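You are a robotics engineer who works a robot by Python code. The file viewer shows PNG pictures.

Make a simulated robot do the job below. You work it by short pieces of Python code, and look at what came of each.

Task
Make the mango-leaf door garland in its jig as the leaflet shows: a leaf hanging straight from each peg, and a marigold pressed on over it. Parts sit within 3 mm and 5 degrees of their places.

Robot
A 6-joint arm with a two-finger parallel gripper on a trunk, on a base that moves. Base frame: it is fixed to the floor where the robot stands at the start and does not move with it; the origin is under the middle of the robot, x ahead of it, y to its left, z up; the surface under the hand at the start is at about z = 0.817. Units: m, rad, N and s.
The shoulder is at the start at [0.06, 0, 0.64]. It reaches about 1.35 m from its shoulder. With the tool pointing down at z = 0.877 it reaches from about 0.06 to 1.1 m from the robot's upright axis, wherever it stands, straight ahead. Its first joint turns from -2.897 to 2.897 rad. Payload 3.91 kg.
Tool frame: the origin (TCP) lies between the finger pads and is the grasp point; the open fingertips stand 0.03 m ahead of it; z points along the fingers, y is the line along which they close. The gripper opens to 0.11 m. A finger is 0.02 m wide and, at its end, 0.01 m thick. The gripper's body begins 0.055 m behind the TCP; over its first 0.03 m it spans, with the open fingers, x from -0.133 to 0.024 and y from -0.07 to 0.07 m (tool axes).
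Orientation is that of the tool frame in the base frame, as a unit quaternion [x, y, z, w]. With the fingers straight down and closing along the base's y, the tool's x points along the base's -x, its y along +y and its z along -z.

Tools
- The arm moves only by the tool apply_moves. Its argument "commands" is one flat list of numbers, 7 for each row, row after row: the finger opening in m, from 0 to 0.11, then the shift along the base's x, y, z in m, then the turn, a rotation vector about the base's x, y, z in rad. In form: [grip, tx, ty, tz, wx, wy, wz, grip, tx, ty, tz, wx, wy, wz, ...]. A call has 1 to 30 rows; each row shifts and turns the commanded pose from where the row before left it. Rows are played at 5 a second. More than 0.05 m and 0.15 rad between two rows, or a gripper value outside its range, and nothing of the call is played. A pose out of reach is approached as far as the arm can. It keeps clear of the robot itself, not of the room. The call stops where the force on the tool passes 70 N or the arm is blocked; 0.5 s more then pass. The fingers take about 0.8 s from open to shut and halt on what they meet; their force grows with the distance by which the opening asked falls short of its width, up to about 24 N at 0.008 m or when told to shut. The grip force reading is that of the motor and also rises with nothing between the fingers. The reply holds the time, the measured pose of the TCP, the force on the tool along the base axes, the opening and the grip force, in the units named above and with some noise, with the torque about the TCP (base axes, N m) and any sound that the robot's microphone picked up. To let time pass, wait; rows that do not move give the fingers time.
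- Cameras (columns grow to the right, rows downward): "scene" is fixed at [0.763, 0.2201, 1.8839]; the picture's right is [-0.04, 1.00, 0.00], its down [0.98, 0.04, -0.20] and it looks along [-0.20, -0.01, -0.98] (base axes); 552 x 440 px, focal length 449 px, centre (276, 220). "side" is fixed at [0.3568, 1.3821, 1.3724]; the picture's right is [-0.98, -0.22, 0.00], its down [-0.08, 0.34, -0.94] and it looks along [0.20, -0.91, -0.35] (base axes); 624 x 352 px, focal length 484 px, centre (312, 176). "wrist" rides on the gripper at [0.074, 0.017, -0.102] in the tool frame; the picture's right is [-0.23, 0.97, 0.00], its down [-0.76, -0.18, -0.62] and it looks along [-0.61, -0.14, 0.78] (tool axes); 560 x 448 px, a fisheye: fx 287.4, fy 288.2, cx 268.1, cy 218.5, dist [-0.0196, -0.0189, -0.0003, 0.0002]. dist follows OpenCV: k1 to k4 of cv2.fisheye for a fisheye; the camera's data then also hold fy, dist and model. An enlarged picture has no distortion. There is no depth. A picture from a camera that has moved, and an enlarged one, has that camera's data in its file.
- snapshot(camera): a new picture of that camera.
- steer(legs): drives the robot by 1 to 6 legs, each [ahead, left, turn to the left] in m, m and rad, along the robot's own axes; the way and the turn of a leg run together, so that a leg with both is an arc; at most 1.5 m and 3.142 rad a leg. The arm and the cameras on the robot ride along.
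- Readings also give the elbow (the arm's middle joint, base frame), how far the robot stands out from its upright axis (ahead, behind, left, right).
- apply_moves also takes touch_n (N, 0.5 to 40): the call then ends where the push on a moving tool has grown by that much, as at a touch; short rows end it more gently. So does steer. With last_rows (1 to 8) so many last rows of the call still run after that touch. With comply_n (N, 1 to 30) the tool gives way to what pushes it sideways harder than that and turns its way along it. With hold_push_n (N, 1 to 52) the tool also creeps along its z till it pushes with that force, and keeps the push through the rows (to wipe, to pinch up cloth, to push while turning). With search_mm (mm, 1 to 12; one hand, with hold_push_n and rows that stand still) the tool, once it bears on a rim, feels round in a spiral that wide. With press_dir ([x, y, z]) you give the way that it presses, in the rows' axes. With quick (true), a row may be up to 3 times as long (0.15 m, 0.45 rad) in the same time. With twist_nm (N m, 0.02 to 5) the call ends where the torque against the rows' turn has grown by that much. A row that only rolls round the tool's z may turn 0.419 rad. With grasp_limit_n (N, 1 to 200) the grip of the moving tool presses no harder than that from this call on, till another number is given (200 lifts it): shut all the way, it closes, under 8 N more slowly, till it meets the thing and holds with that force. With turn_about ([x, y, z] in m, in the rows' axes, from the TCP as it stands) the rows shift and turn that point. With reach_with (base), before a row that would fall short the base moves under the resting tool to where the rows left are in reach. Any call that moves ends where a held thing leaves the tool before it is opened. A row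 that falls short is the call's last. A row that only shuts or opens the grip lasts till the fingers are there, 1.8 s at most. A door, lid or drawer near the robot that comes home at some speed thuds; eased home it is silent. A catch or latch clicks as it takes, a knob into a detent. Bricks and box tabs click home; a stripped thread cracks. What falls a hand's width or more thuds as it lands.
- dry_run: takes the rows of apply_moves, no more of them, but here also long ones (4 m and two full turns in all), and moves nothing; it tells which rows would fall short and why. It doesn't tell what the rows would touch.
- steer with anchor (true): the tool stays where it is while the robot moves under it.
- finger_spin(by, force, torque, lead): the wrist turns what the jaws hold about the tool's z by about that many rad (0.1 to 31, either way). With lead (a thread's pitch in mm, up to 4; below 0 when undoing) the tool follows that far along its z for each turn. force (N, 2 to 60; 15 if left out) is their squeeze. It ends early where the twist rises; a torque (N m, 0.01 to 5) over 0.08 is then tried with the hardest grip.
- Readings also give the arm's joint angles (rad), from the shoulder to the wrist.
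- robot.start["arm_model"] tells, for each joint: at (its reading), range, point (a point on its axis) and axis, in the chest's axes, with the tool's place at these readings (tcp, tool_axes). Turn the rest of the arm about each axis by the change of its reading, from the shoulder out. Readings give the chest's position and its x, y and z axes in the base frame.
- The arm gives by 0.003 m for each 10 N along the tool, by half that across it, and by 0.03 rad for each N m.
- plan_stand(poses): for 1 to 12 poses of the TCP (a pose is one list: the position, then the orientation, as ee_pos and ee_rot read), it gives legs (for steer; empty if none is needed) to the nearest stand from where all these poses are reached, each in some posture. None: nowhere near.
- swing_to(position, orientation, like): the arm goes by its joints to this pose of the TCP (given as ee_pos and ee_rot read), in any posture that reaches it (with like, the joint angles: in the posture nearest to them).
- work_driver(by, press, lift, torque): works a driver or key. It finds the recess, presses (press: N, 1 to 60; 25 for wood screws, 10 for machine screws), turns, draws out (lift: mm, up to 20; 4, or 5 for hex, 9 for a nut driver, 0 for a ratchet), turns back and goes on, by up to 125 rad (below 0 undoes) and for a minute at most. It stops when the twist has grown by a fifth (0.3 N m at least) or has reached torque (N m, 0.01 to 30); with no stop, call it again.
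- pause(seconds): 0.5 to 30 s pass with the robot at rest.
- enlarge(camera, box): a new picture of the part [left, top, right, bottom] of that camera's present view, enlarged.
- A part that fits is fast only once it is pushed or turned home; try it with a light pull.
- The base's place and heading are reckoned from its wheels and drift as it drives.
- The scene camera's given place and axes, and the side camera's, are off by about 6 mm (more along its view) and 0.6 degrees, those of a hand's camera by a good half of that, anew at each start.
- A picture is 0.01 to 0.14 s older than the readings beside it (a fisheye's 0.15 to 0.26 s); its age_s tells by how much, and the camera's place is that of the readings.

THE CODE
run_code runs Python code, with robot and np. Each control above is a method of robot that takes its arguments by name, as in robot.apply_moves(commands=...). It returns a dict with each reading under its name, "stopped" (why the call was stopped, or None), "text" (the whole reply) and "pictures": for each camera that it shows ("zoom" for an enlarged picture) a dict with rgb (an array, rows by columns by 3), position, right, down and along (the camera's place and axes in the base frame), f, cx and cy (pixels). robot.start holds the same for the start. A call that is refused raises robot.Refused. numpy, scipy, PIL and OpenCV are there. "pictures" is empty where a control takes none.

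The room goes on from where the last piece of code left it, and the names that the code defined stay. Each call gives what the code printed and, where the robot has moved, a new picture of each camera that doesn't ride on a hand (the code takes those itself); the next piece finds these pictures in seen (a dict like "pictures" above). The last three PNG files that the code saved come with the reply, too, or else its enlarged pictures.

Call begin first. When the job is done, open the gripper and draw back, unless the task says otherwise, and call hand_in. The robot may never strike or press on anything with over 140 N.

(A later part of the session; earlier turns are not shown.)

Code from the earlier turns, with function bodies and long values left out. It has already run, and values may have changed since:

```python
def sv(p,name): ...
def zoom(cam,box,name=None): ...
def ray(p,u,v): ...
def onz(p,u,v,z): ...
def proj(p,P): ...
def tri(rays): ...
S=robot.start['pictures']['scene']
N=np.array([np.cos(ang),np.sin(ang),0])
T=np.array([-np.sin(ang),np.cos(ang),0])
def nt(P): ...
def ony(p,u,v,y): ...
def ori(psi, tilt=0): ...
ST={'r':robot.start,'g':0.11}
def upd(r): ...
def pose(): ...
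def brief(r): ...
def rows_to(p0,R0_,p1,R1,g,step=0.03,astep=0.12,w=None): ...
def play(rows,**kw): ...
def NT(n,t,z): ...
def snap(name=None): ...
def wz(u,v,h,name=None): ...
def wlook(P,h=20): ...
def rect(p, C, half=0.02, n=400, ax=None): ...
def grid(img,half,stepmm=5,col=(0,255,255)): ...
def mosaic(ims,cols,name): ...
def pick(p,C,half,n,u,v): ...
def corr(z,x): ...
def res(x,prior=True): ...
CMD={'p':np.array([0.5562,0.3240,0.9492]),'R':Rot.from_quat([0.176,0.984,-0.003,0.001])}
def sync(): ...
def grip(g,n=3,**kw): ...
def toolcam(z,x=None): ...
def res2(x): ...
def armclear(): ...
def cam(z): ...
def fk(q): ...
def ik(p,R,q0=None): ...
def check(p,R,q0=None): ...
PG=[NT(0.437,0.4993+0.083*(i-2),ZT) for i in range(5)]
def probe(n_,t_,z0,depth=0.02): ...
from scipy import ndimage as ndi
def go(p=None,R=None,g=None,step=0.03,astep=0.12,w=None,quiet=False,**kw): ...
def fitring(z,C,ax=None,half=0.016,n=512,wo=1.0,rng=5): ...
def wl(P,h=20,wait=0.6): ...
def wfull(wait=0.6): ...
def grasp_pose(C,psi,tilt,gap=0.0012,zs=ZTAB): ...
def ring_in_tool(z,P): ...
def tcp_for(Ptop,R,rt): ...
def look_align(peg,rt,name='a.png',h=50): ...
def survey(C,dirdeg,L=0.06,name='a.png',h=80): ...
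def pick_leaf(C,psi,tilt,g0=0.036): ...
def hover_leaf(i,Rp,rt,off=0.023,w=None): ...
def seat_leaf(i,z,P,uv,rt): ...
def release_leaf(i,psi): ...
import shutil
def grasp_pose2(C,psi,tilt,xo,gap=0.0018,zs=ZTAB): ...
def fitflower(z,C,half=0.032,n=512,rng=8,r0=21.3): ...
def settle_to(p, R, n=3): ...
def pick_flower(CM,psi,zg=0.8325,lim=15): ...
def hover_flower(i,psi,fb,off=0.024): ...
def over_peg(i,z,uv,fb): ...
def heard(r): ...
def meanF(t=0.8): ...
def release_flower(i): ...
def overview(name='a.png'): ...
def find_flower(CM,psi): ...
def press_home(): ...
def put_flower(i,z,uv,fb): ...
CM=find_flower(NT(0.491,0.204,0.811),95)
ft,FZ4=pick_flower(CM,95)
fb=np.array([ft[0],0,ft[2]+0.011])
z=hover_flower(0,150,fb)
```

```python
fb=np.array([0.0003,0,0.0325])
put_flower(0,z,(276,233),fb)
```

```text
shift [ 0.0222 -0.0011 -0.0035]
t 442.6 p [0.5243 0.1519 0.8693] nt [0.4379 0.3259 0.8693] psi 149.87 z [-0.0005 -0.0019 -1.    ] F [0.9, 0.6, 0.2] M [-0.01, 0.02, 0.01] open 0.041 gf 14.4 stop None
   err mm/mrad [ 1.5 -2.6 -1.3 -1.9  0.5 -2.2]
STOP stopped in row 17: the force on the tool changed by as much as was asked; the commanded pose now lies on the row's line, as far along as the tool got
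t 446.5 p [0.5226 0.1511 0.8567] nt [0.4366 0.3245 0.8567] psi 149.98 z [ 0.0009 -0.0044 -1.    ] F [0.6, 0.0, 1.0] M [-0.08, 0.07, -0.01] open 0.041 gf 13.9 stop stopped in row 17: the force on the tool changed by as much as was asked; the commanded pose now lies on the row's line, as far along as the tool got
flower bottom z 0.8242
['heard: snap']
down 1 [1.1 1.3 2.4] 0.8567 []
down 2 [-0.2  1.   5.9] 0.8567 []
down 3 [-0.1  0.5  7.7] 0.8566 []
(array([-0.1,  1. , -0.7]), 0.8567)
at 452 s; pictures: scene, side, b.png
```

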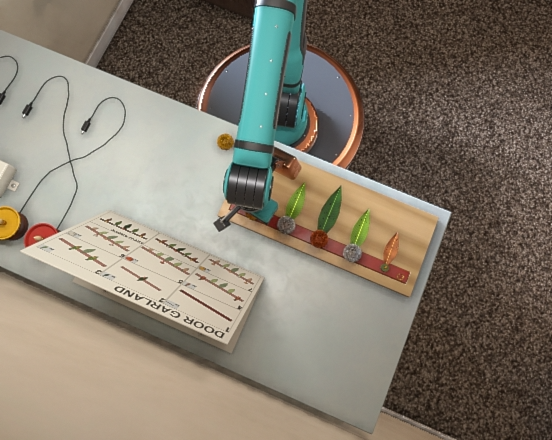

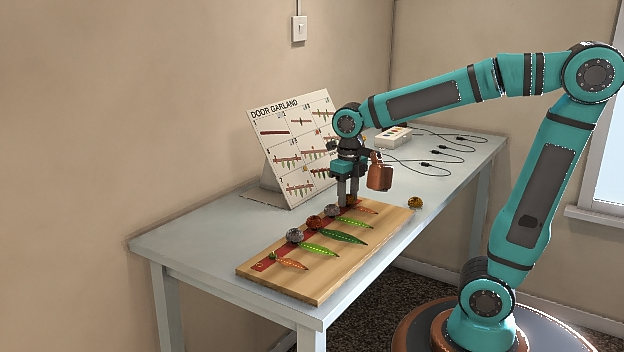

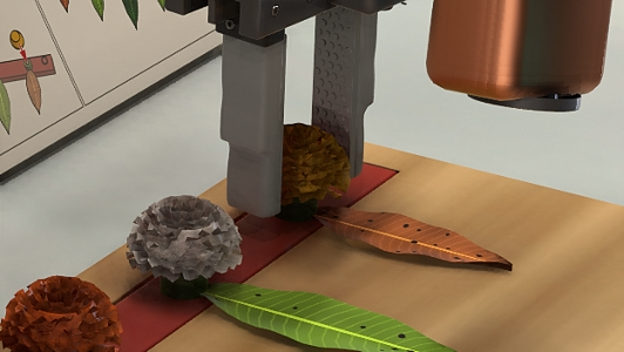

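```python
release_flower(0)
go(NT(0.44,0.325,0.95),quiet=True)
go(NT(0.40,0.25,0.95),ori(70),quiet=True)
CM=NT(0.296,0.186,0.811)
check(NT(0.296,0.186,0.832),ori(70)); print(fk(ik(NT(0.296,0.186,0.832),ori(70)))[2][3], fk(ik(NT(0.296,0.226,0.94),ori(70)))[2][3])
print('dark thing on floor',onz(S,235,15,0))
rows=rows_to(CMD['p'],CMD['R'],NT(0.30,0.226,0.94),ori(70),0.07)+rows_to(NT(0.30,0.226,0.94),ori(70),NT(0.296,0.186,0.832),ori(70),0.07)
print(robot.dry_run(commands=[float(x) for r_ in rows for x in r_])['text'])
```

```text
t 452.8 p [0.5223 0.1513 0.8567] nt [0.4362 0.3246 0.8567] psi 149.73 z [ 0.0019 -0.0005 -1.    ] F [0.3, -0.2, -0.2] M [0.01, 0.0, 0.0] open 0.0582 gf 0.1 stop None
q [ 0.57 -0.59  0.    2.47 -0.    1.27 -1.79] upper arm axis-table 0.179 forearm axis-leaflet 0.276 wrist n 0.296 hand max n 0.366 min z 0.882 hand-leaflet 0.220
[-0.1079  0.3609  1.1575] [-0.1478  0.3257  1.1465]
dark thing on floor [-0.6095 -0.0288  0.    ]
every row is in reach
at 458 s; pictures: scene, side
```

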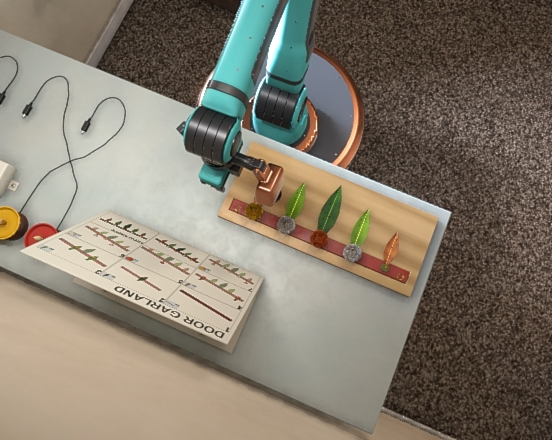

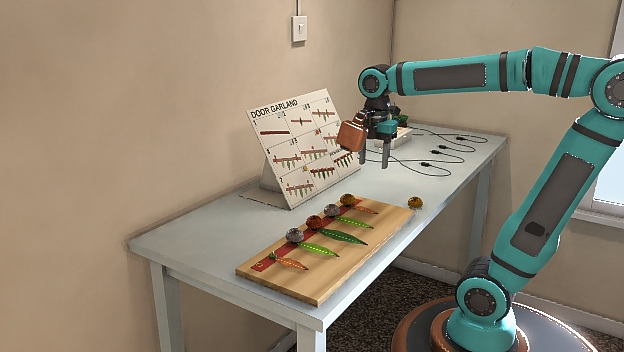

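```python
CM=find_flower(NT(0.296,0.186,0.811),70)
brief(ST['r'])
sv(wfull(0),'b.png')
```

```text
[0.2941 0.1831 0.811 ] r 21.5 cam [0.2909 0.1525 1.0431]
[0.2932 0.1832 0.811 ] r 21.6 cam [0.2891 0.1499 1.0187]
t 461.8 p [0.3655 0.0998 0.9152] nt [0.3074 0.2215 0.9152] psi 69.89 z [ 0.0013 -0.0088 -1.    ] F [0.4, 0.7, 0.8] M [0.0, 0.01, 0.01] open 0.0701 gf 0.0 stop None
at 462 s; pictures: scene, side, a.png, b.png
```

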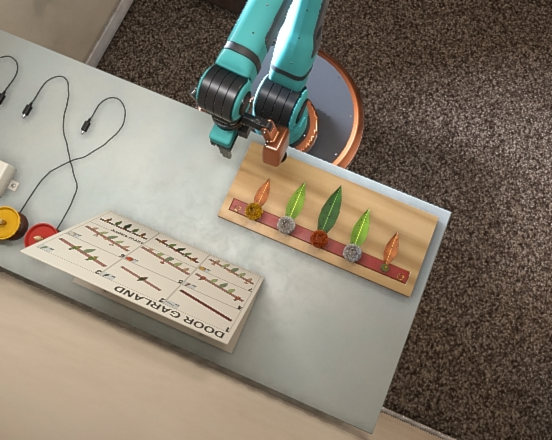

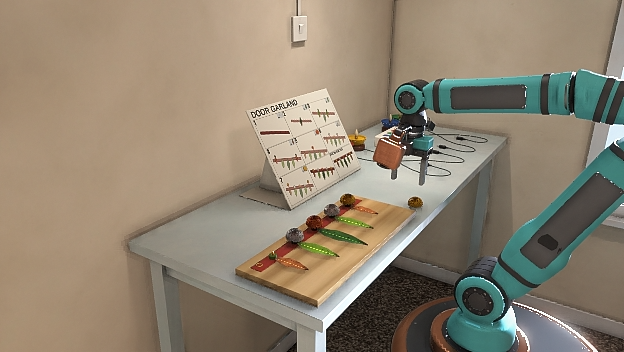

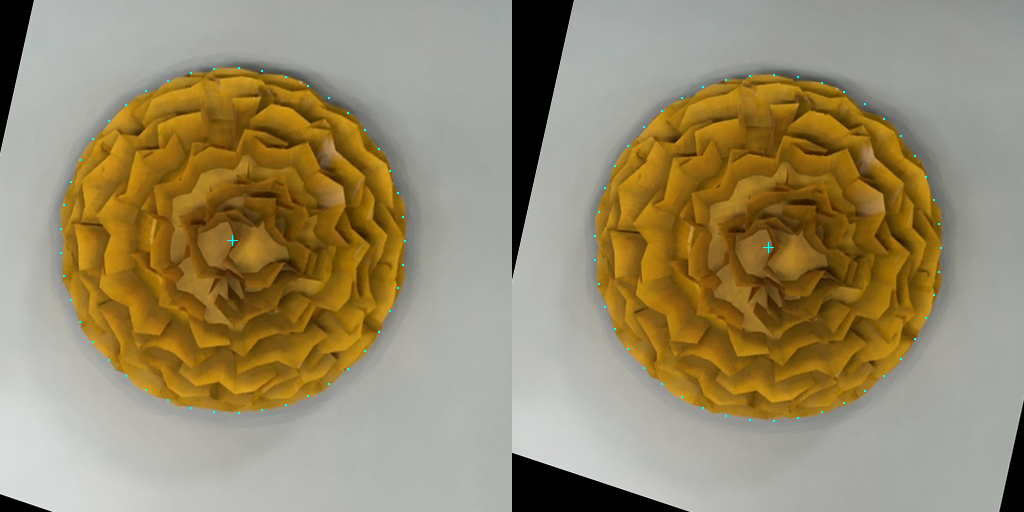

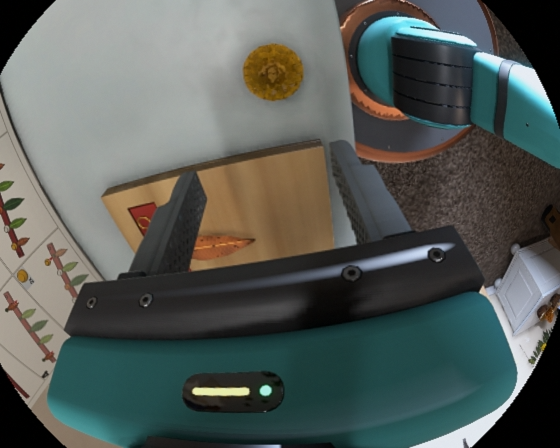

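```python
ft,FZ5=pick_flower(CM,70)
shutil.copy('a.png','b.png')
fb=np.array([ft[0],0,ft[2]+0.011]); print(fb)
go(NT(0.33,0.19,0.94),quiet=True)
go(NT(0.41,0.30,0.94),quiet=True)
go(NT(0.41,0.66,0.93),ori(155),quiet=True)
z=hover_flower(4,155,fb)
```

```text
offset [ 1.8801 -1.7965  0.0027] z axis [-0.0016 -0.0072 -1.    ]
t 468.3 p [0.3389 0.0703 0.8322] nt [0.2928 0.1845 0.8322] psi 69.96 z [-0.0026 -0.0067 -1.    ] F [-0.7, 0.6, -0.2] M [-0.02, 0.0, 0.01] open 0.0599 gf 0.0 stop None
   err mm/mrad [ 0.8 -0.8 -0.3 -6.7  2.6 -0.8]
t 471.1 p [0.3392 0.0702 0.8322] nt [0.2931 0.1845 0.8322] psi 69.96 z [-0.0043 -0.0079 -1.    ] F [1.6, -1.4, 0.0] M [-0.03, -0.01, 0.0] open 0.0407 gf 13.8 stop None
t 471.7 p [0.3392 0.0702 0.8322] nt [0.2931 0.1845 0.8322] psi 69.96 z [-0.0043 -0.0079 -1.    ] F [-0.5, -0.1, 0.6] M [0.01, 0.0, 0.0] open 0.0407 gf 14.1 stop None
flower in tool [ 0.0009 -0.0006  0.0215]
t 474.5 p [0.3394 0.0679 0.8727] nt [0.2941 0.1825 0.8727] psi 69.96 z [-0.0043 -0.0079 -1.    ] F [-0.4, 0.0, -0.5] M [0.02, 0.02, -0.01] open 0.0407 gf 13.7 stop None
[0.0009 0.     0.0325]
t 483.4 p [0.6226 0.4771 0.8686] nt [0.4161 0.6649 0.8686] psi 154.93 z [ 0.0009  0.0039 -1.    ] F [0.0, -0.3, -0.8] M [0.01, -0.01, -0.03] open 0.0407 gf 13.8 stop None
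   err mm/mrad [ 1.6 -3.4 -1.6  3.9 -0.9 -1.2]
t 484.0 p [0.6228 0.4769 0.8685] nt [0.4163 0.6648 0.8685] psi 154.93 z [ 0.0009  0.0039 -1.    ] F [-0.4, -0.2, 0.1] M [0.04, 0.03, 0.03] open 0.0407 gf 13.3 stop None
at 484 s; pictures: scene, side, b.png, a.png
```

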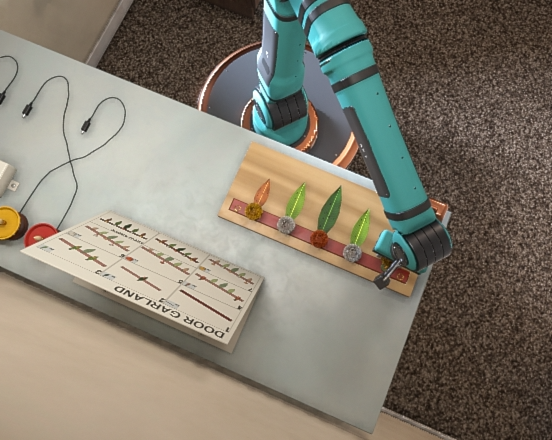

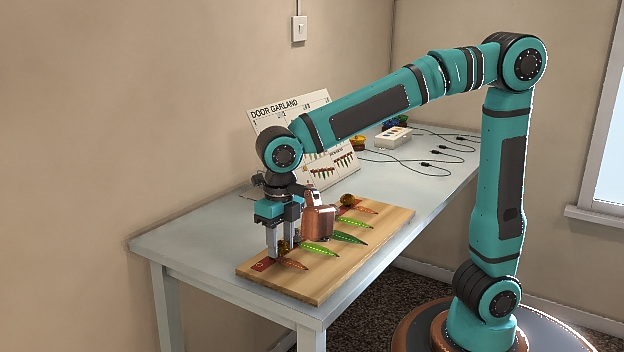

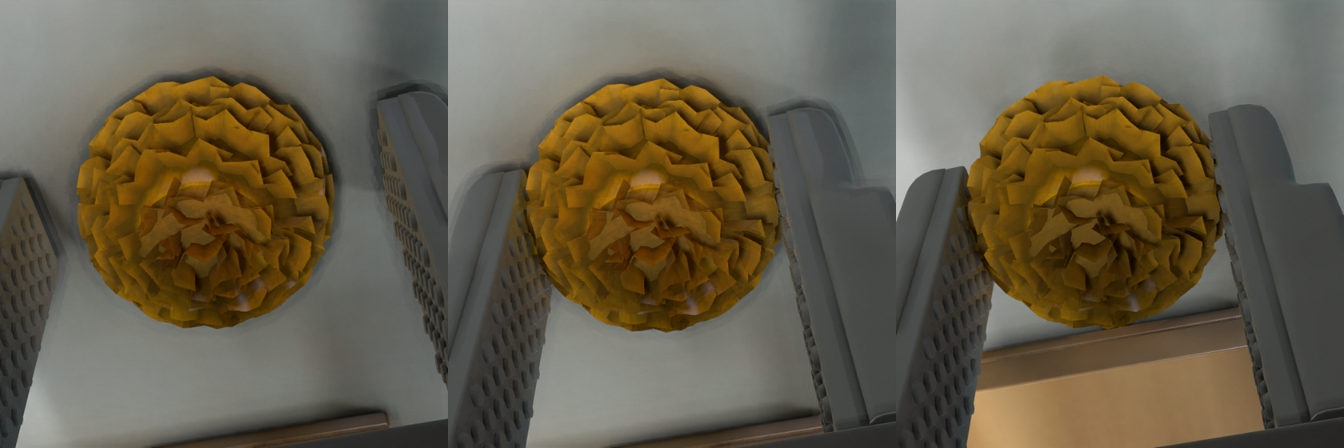

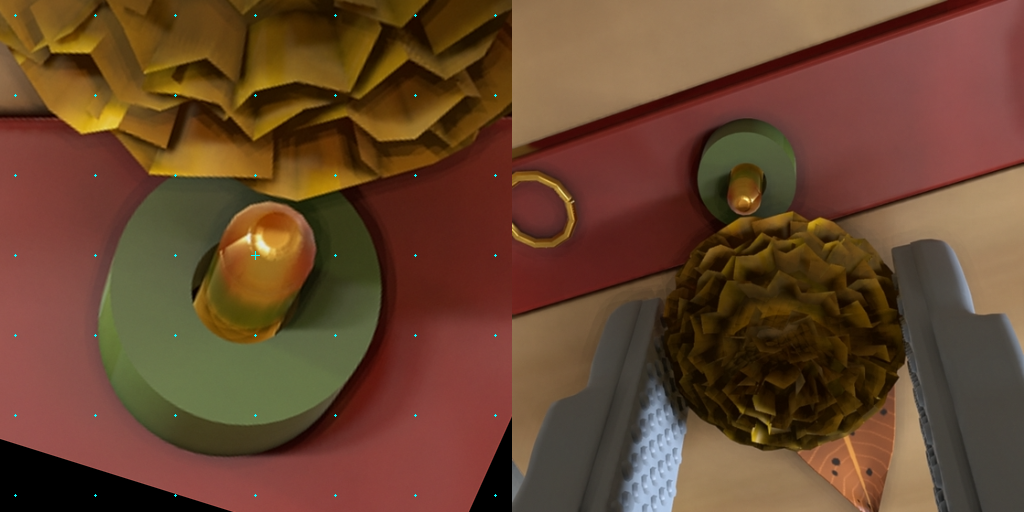

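```python
fb=np.array([0.0004,0,0.0325])
put_flower(4,z,(273,232),fb)
```

```text
shift [ 0.0209  0.0009 -0.0028]
t 485.0 p [0.642  0.4715 0.8692] nt [0.4362 0.6665 0.8692] psi 154.93 z [-0.0011  0.0043 -1.    ] F [-1.1, -0.5, -0.3] M [-0.01, 0.03, 0.0] open 0.0407 gf 13.9 stop None
   err mm/mrad [ 1.2 -2.5 -1.   4.3  1.1 -1.2]
STOP stopped in row 16: the force on the tool changed by as much as was asked; the commanded pose now lies on the row's line, as far along as the tool got
t 488.7 p [0.6424 0.4704 0.8569] nt [0.437  0.6656 0.8569] psi 154.93 z [ 0.0028  0.0035 -1.    ] F [1.4, 0.8, 2.1] M [0.08, -0.04, 0.01] open 0.0407 gf 14.3 stop stopped in row 16: the force on the tool changed by as much as was asked; the commanded pose now lies on the row's line, as far along as the tool got
flower bottom z 0.8244
['heard: snap']
down 1 [ 0.9 -2.3  3.5] 0.8569 []
down 2 [4.  1.  6.2] 0.8569 []
down 3 [0.9 1.6 9.3] 0.8569 []
(array([4.2, 1.8, 1.4]), 0.8569)
at 494 s; pictures: scene, side, b.png
```

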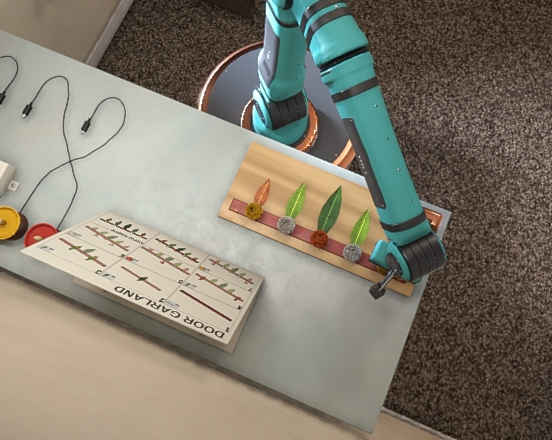

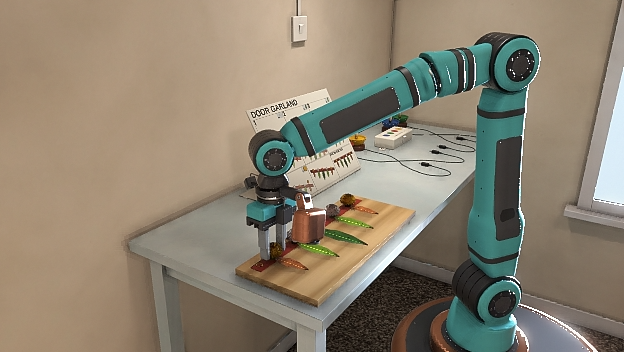

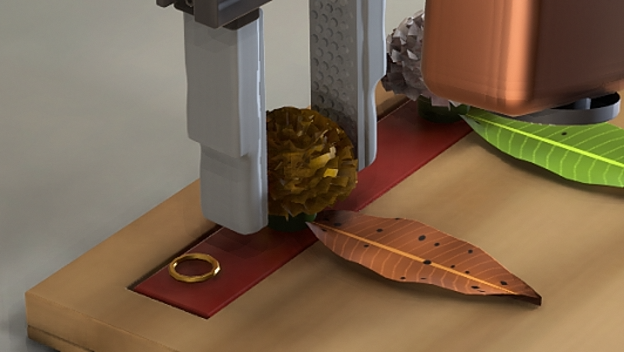

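```python
release_flower(4)
go(NT(0.42,0.665,0.96),quiet=True)
ims=[]; FIN={}
for i in (4,3,2,1,0):
    go(NT(0.375,PG[i]@T,0.985),ori(155,6),g=0.11,quiet=True)
    Cl=PG[i]-N*0.06; Cl[2]=0.820
    zl=wl(Cl,88); FIN[i]=zl
    ims.insert(0,grid(rect(zl,Cl,0.1,800),0.1,10)[:,250:550])
mosaic(ims,5,'a.png')
go(NT(0.38,0.20,1.06),ori(100,0))
zs=zoom('side',[235,185,420,310],'b.png')
zs=zoom('scene',[210,130,450,320],'c.png')
```

```text
t 495.6 p [0.6422 0.47   0.8565] nt [0.4369 0.6651 0.8565] psi 154.93 z [ 0.0043  0.0011 -1.    ] F [0.6, 0.3, -0.3] M [0.0, -0.02, -0.05] open 0.0574 gf 0.1 stop None
t 509.9 p [0.4262 0.0514 1.0604] nt [0.3812 0.1974 1.0604] psi 99.82 z [ 0.0013  0.0015 -1.    ] F [0.0, -0.9, 0.6] M [0.01, 0.01, 0.03] open 0.1101 gf 0.0 stop None
   err mm/mrad [ 0.2 -2.9  0.4  1.5 -1.3 -3.2]
at 510 s; pictures: scene, side, a.png, b.png, c.png
```

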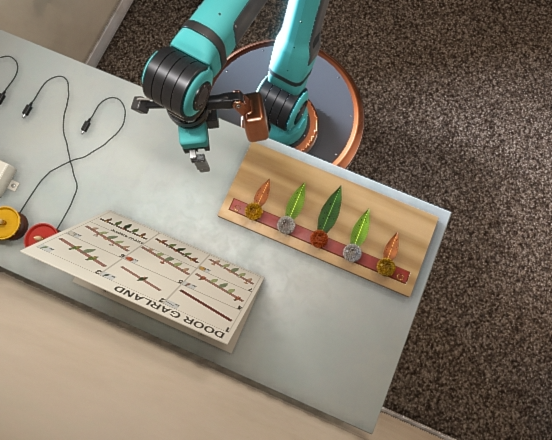

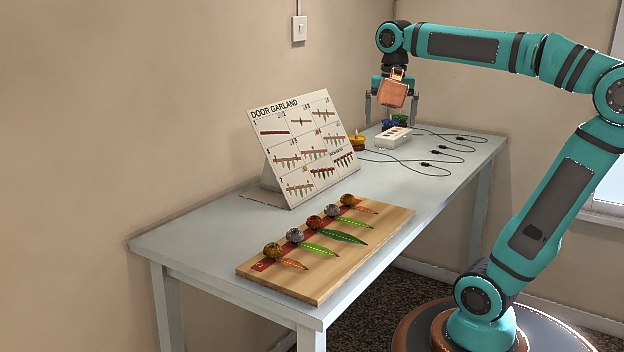

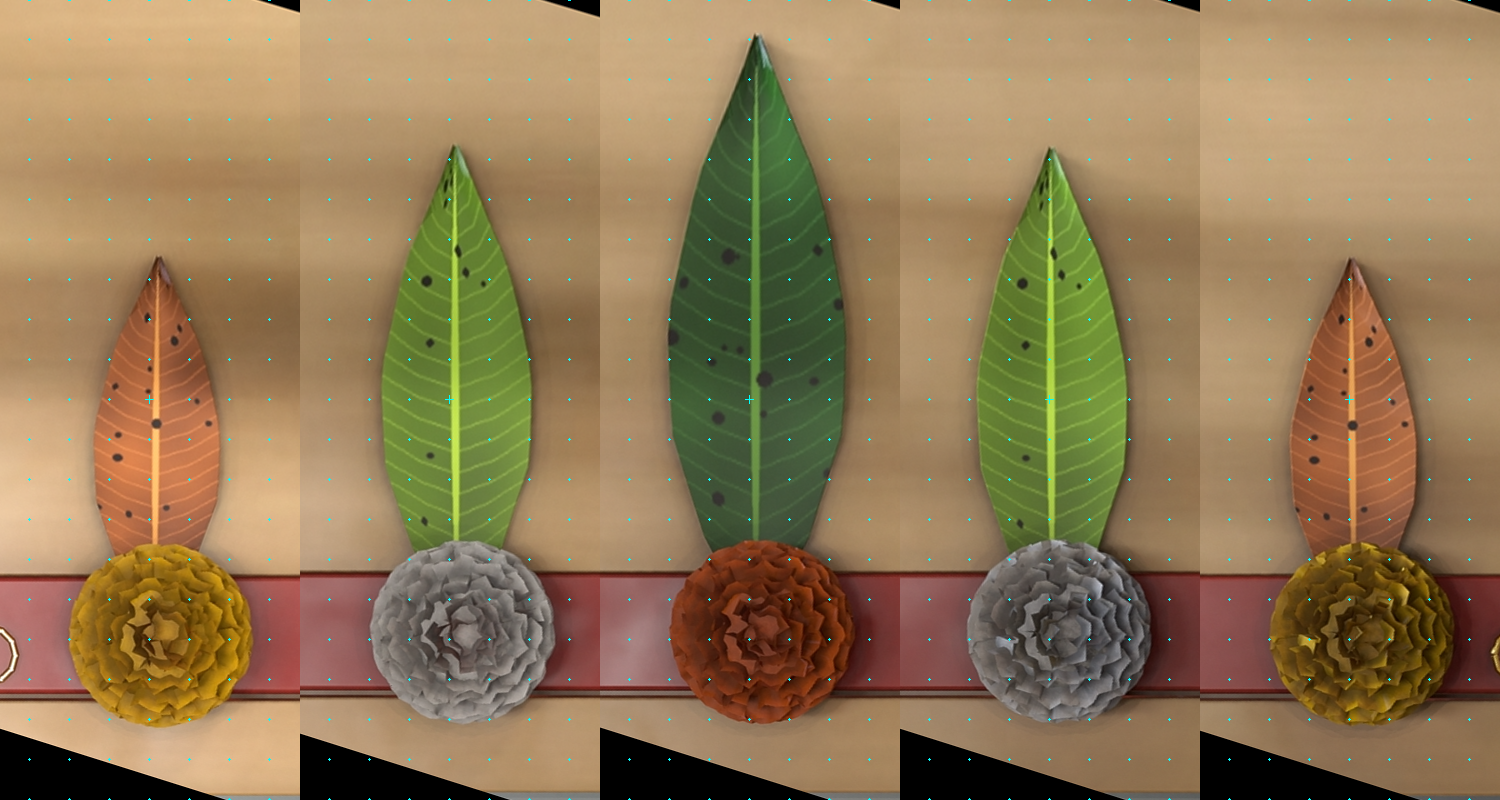

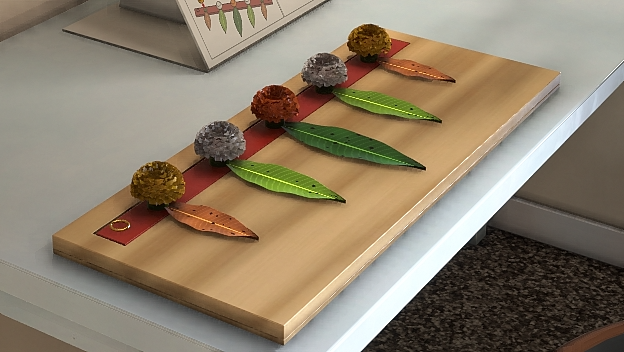

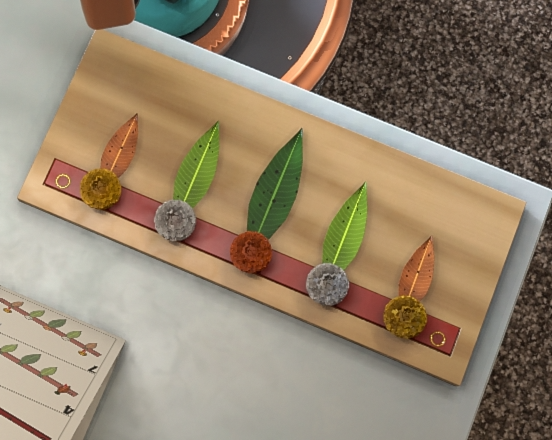

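```python
r=upd(robot.pause(seconds=3)); brief(r); print(heard(r))
s1=robot.snapshot(camera='scene')['pictures']['scene']
d=np.abs(ndi.gaussian_filter(s1['rgb'].astype(float),(0.7,0.7,0))-ndi.gaussian_filter(S['rgb'].astype(float),(0.7,0.7,0))).max(2)
mosaic([S['rgb'],s1['rgb'],np.repeat(np.clip(d*3,0,255).astype(np.uint8)[...,None],3,2)],3,'a.png')
zs=zoom('side',[250,190,370,275],'b.png')
```

```text
t 512.9 p [0.4264 0.0515 1.0603] nt [0.3814 0.1976 1.0603] psi 99.98 z [ 0.0031 -0.0026 -1.    ] F [0.1, 0.5, 1.1] M [0.04, 0.03, 0.0] open 0.1101 gf 0.0 stop None
[]
at 513 s; pictures: scene, side, a.png, b.png
```

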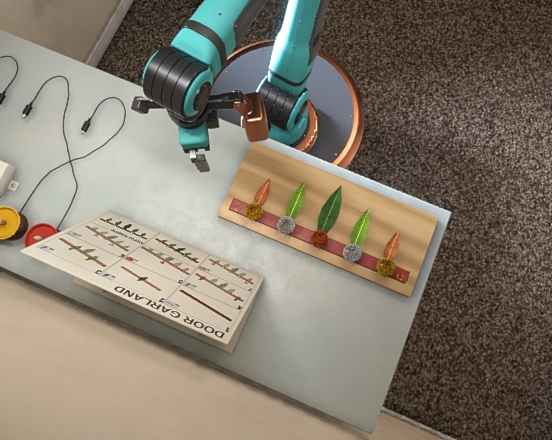

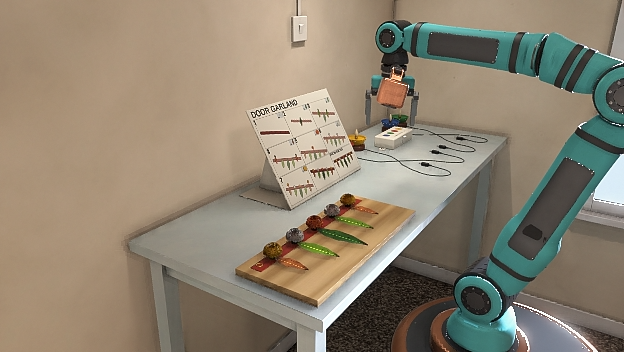

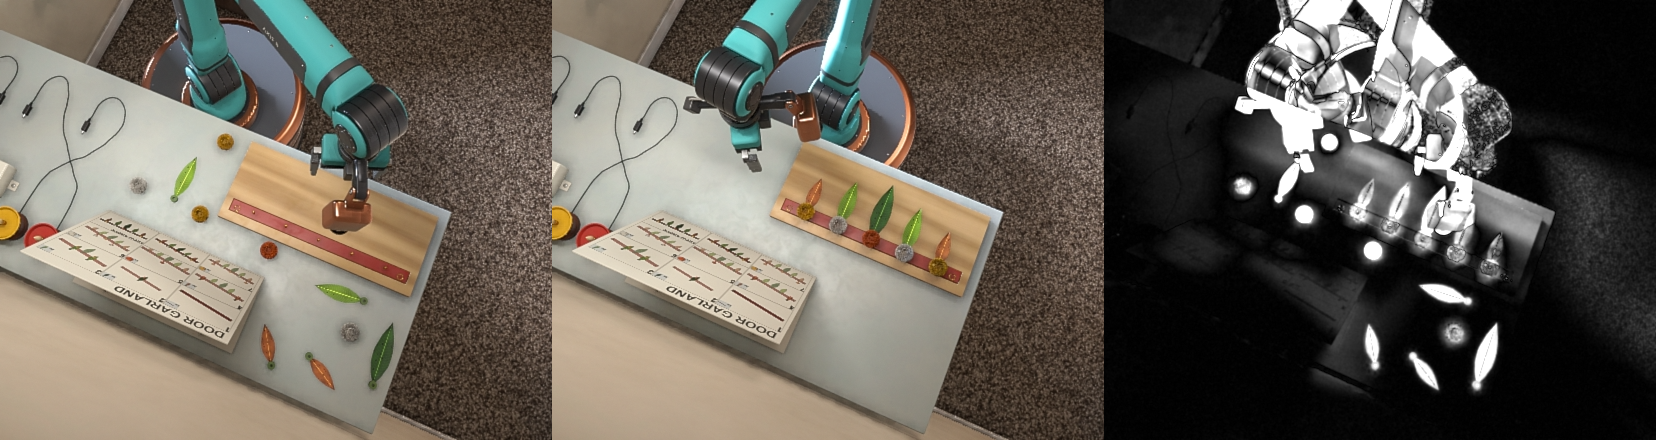

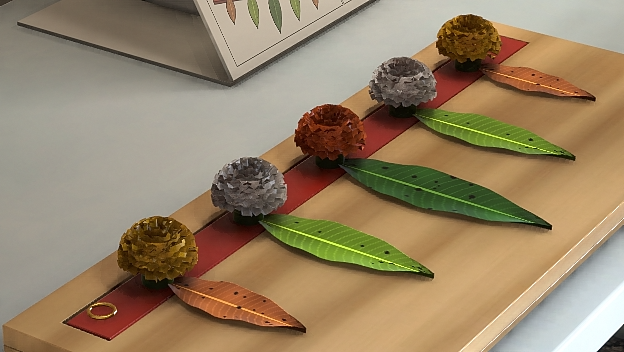

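Request:
hand_in()

```text
Handed in.
```

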